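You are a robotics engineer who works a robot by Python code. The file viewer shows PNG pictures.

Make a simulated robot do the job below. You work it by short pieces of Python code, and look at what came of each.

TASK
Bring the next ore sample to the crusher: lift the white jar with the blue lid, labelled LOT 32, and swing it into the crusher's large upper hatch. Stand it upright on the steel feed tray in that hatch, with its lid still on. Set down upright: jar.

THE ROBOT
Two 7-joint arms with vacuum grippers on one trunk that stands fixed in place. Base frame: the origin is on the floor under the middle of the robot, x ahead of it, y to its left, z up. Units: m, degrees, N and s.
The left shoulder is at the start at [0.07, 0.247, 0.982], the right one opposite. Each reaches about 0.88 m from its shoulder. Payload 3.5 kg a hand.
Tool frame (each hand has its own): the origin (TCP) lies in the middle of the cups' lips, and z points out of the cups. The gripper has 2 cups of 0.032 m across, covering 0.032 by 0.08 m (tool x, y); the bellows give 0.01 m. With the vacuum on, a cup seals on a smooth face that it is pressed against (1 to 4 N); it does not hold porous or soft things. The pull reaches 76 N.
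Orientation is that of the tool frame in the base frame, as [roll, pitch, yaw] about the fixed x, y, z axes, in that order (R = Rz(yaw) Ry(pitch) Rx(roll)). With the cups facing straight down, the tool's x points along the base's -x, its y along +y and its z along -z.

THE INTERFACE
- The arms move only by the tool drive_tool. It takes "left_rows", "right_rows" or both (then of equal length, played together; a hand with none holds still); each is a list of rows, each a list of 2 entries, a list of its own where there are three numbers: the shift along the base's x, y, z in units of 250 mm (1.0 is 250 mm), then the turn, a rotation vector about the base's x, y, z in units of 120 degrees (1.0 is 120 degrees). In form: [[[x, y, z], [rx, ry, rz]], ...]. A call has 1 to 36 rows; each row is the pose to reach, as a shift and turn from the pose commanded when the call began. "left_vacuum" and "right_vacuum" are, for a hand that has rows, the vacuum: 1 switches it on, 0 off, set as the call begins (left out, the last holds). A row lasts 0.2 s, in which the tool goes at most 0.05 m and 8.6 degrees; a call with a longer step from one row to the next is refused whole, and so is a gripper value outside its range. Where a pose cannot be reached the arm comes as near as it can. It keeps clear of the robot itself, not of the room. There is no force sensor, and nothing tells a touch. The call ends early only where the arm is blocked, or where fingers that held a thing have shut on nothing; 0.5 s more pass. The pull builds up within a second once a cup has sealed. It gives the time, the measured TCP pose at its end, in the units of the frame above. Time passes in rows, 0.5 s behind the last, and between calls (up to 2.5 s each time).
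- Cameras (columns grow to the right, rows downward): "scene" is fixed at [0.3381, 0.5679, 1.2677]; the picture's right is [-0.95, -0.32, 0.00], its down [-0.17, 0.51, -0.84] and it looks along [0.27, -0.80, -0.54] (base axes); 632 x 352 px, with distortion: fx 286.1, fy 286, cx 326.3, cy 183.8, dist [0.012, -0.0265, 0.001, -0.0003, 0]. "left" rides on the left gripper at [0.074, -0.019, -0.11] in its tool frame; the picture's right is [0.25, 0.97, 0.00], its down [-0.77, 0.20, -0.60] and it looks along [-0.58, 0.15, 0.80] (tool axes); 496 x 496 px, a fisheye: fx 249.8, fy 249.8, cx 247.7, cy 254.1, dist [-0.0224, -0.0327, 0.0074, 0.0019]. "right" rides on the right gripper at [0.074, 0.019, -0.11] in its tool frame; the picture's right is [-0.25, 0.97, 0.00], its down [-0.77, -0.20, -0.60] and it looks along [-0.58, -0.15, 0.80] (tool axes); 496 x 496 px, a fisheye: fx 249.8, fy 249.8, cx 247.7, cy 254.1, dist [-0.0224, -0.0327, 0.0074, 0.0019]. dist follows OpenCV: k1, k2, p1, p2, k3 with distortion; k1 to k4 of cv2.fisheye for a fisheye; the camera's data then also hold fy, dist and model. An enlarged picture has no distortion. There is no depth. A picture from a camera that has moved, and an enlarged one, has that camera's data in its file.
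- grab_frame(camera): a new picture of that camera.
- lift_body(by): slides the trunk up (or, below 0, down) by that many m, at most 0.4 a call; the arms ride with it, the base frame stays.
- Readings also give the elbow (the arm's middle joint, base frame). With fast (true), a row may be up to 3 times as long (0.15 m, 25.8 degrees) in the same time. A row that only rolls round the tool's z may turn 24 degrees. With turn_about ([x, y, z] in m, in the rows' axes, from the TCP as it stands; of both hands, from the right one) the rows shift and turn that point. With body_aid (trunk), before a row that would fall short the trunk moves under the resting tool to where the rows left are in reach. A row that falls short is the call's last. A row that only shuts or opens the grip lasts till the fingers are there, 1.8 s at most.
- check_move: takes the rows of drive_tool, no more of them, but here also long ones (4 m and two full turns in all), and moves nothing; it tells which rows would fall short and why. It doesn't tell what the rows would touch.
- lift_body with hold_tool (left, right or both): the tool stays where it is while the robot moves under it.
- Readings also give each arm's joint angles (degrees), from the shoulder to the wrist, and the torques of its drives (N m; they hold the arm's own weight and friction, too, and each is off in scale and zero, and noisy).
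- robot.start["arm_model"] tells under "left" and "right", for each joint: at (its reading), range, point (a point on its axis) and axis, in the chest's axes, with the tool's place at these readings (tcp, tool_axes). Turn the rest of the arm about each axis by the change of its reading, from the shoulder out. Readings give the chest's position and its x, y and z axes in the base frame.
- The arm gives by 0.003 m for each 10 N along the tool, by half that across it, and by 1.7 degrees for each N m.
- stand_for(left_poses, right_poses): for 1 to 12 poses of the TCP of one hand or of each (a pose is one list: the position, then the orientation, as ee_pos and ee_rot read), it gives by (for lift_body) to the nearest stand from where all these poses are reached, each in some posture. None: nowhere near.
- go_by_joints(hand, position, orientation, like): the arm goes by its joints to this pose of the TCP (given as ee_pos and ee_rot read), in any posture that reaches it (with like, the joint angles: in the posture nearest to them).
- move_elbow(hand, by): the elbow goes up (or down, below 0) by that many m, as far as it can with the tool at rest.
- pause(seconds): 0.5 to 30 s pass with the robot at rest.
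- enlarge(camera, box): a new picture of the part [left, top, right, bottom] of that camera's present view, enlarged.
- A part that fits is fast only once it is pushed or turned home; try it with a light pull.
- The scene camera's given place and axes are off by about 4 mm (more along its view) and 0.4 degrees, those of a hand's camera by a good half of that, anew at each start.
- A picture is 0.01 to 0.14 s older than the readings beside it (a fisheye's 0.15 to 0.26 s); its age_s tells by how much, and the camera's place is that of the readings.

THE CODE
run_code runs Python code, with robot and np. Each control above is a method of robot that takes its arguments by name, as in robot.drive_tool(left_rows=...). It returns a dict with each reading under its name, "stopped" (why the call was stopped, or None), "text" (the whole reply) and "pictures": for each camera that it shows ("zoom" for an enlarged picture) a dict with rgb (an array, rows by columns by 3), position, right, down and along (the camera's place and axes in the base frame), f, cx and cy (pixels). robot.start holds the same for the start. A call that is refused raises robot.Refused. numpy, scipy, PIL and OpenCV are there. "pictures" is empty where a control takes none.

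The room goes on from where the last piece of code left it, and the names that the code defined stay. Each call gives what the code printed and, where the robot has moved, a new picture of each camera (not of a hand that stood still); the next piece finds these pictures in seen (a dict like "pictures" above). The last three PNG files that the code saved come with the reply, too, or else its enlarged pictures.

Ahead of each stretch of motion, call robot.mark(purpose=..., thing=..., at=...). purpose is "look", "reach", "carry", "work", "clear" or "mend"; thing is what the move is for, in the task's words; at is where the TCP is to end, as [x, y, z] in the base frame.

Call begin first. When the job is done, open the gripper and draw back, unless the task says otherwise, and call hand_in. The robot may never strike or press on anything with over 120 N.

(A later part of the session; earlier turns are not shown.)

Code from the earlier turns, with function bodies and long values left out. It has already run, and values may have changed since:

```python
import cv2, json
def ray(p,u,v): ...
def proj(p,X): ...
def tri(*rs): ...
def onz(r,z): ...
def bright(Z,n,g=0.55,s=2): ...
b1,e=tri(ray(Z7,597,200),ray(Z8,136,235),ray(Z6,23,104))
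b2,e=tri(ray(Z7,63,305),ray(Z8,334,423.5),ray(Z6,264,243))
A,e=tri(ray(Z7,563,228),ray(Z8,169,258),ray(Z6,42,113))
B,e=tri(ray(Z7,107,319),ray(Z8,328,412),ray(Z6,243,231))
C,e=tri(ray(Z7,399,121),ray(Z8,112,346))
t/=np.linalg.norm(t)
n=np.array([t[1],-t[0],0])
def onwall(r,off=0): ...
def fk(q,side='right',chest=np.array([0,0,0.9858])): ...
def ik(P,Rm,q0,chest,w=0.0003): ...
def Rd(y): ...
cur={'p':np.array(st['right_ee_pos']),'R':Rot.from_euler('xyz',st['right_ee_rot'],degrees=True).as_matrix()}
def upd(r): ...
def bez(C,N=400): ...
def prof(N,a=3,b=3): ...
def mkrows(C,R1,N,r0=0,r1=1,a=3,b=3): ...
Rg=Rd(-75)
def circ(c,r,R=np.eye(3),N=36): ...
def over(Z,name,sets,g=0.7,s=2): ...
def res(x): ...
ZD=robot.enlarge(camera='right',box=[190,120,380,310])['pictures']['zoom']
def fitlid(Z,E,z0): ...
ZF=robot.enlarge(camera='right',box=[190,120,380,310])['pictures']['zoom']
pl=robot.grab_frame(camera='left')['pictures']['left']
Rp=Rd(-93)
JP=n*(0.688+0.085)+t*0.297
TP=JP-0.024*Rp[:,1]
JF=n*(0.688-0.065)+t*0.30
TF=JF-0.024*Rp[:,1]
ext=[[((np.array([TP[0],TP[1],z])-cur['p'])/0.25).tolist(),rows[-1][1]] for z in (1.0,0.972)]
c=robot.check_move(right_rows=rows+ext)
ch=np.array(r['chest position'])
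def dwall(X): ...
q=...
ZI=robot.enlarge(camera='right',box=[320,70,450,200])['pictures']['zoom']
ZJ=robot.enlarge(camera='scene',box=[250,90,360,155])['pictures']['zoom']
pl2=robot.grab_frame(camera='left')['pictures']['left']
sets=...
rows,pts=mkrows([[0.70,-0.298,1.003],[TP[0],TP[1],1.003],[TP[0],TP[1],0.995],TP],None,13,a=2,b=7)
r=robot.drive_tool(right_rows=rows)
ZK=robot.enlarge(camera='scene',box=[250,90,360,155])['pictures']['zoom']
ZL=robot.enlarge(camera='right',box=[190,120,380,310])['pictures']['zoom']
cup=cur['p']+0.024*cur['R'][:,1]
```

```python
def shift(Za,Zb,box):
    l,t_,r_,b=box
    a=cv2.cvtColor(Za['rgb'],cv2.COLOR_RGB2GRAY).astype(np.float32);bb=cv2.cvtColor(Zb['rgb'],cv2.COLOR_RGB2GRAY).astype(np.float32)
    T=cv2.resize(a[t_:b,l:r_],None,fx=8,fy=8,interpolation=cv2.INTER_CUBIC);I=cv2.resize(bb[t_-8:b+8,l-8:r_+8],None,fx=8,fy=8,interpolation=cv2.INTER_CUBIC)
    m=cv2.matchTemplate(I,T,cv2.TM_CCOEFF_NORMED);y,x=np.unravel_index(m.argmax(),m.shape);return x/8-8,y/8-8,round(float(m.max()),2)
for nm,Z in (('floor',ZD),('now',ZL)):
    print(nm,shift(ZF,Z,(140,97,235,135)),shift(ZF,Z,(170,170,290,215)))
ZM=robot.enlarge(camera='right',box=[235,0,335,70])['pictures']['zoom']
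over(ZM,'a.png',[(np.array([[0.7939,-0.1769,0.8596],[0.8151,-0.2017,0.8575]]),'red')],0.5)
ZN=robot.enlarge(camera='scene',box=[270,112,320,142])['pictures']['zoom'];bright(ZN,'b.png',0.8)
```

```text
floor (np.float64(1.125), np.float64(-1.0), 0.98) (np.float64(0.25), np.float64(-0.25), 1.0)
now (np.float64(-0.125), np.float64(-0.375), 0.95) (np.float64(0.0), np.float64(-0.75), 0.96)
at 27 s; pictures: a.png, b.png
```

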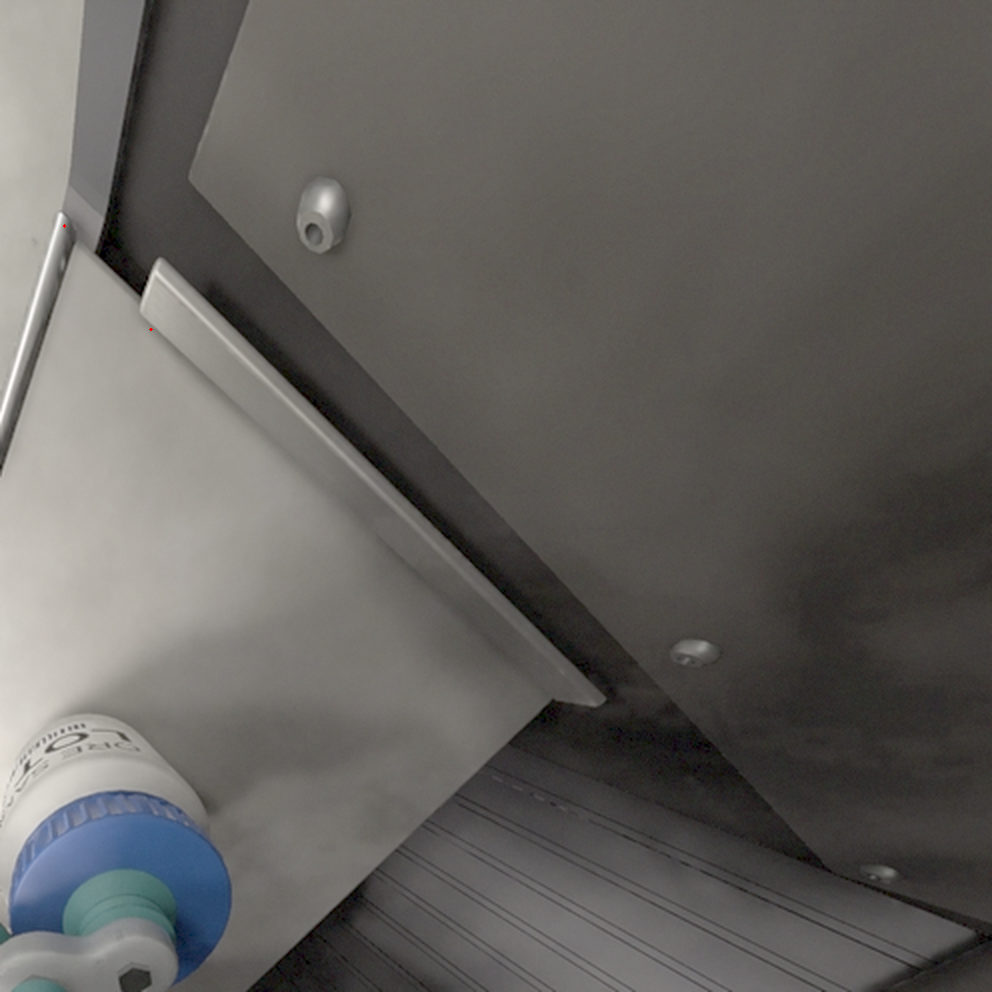

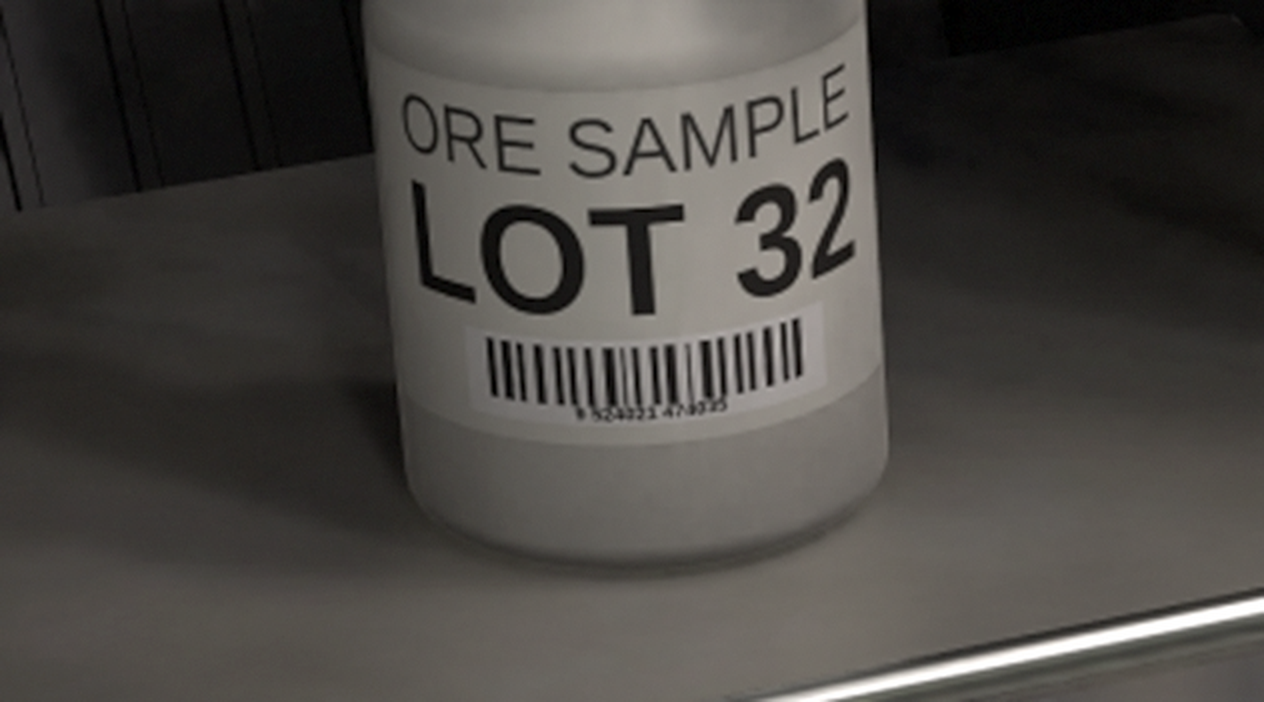

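```python
cur['p']=TP.copy();cur['R']=Rp.copy()
TE=np.array([0.60,-0.22,1.005])
rows,pts=mkrows([[TP[0],TP[1],1.0],[TP[0],TP[1],1.005],[TP[0]-0.005,TP[1]+0.005,1.002],[0.68,-0.28,1.0],TE],None,11,a=6,b=2)
print(pts)
rows=[[[0,0,0],[0,0,0]]]*3+rows
robot.mark(purpose='clear',thing='white jar with the blue lid, LOT 32',at=TE.tolist())
r=robot.drive_tool(right_rows=rows,right_vacuum=0);upd(r)
ZO=robot.enlarge(camera='scene',box=[250,90,360,155])['pictures']['zoom'];bright(ZO,'a.png',0.7)
print(shift(ZK,ZO,(205,130,318,220)),shift(ZK,ZO,(205,75,290,112)))
```

```text
[[ 0.7335 -0.3333  0.9785]
 [ 0.7334 -0.3332  0.9865]
 [ 0.7309 -0.3308  0.9977]
 [ 0.7198 -0.3202  1.0015]
 [ 0.705  -0.3067  1.002 ]
 [ 0.6871 -0.2907  1.0021]
 [ 0.6658 -0.2724  1.0023]
 [ 0.6442 -0.2545  1.0029]
 [ 0.6222 -0.2371  1.0038]
 [ 0.6075 -0.2256  1.0046]
 [ 0.6    -0.22    1.005 ]]
clock: 31.2
left_ee_pos: [0.5652, 0.0339, 1.3284]
left_ee_rot: [179.9, 0.0, -179.9]
left_joint angles: [149.8, -15.0, 17.9, 44.7, 15.2, -102.5, 8.1]
left_joint torques: [16.06, 6.74, -0.28, -9.74, -0.05, 0.32, -0.03]
left_elbow: [0.2688, 0.146, 1.4151]
right_ee_pos: [0.6012, -0.2204, 1.0041]
right_ee_rot: [179.7, 0.2, 86.5]
right_joint angles: [132.3, 13.9, 32.4, 85.6, 47.8, -43.5, 70.5]
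right_joint torques: [24.84, -2.77, 3.72, -5.58, 0.15, -0.15, 0.11]
right_elbow: [0.3475, -0.318, 1.347]
right joints allow a turn about the tool's z of: [110.0, -290.0]
trunk travel left (down, up): [-0.627, 0.213]
chest position: [-0.0001, -0.002, 1.1362]
chest axes: [[1.0, 0.0, 0.0002], [0.0, 1.0, 0.0007], [-0.0002, -0.0007, 1.0]]
(np.float64(0.75), np.float64(0.375), 0.96) (np.float64(1.5), np.float64(0.5), 0.89)
at 31 s; pictures: scene, right, a.png
```

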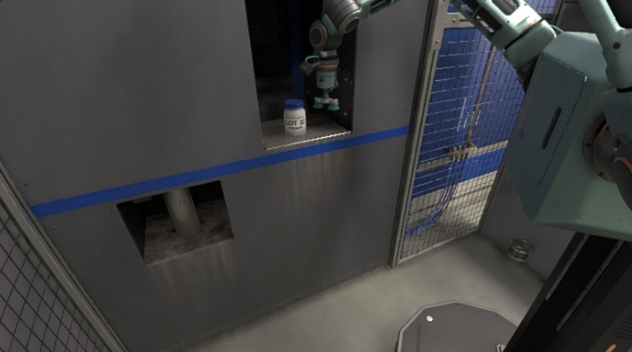

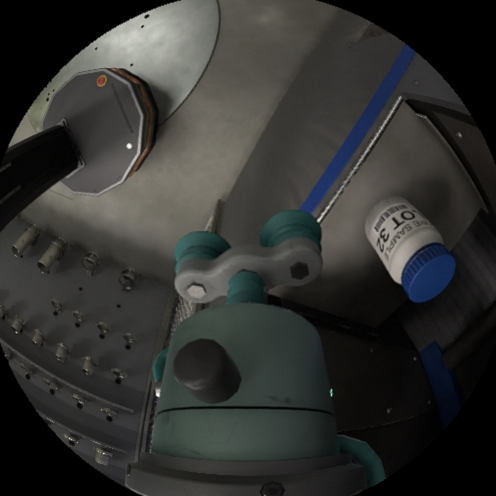

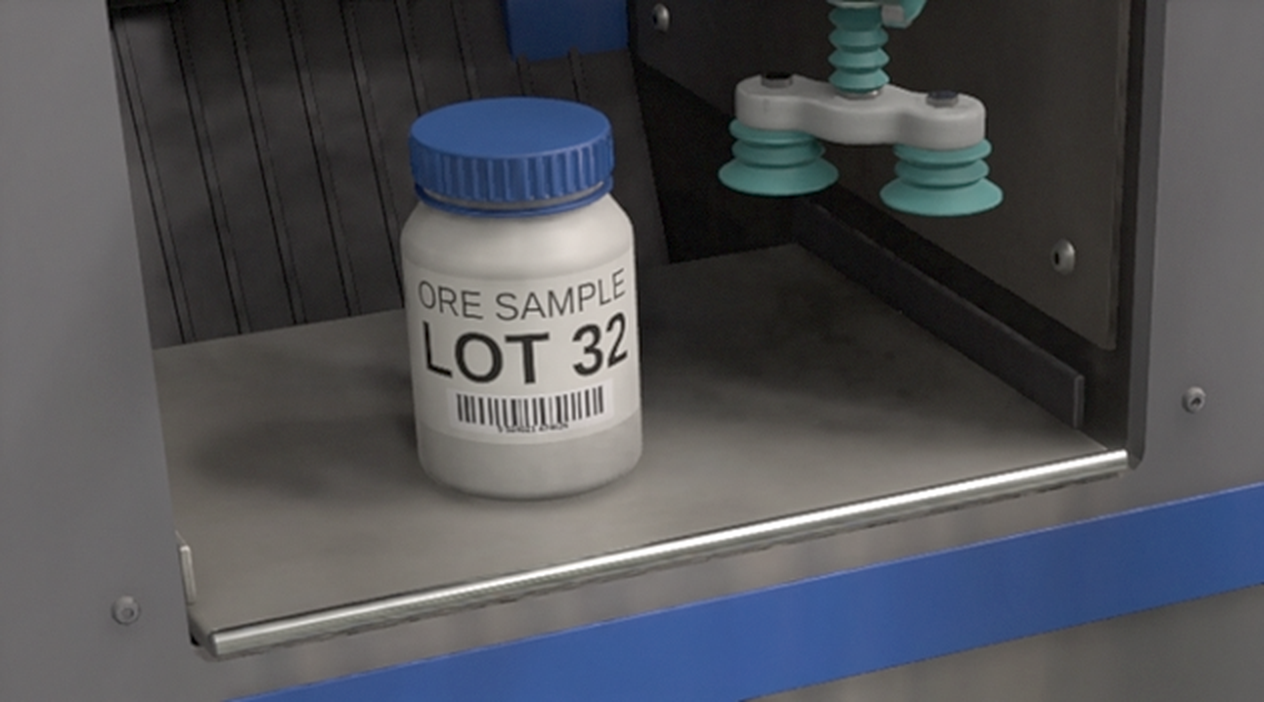

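Request:
hand_in()

```text
Handed in.
```

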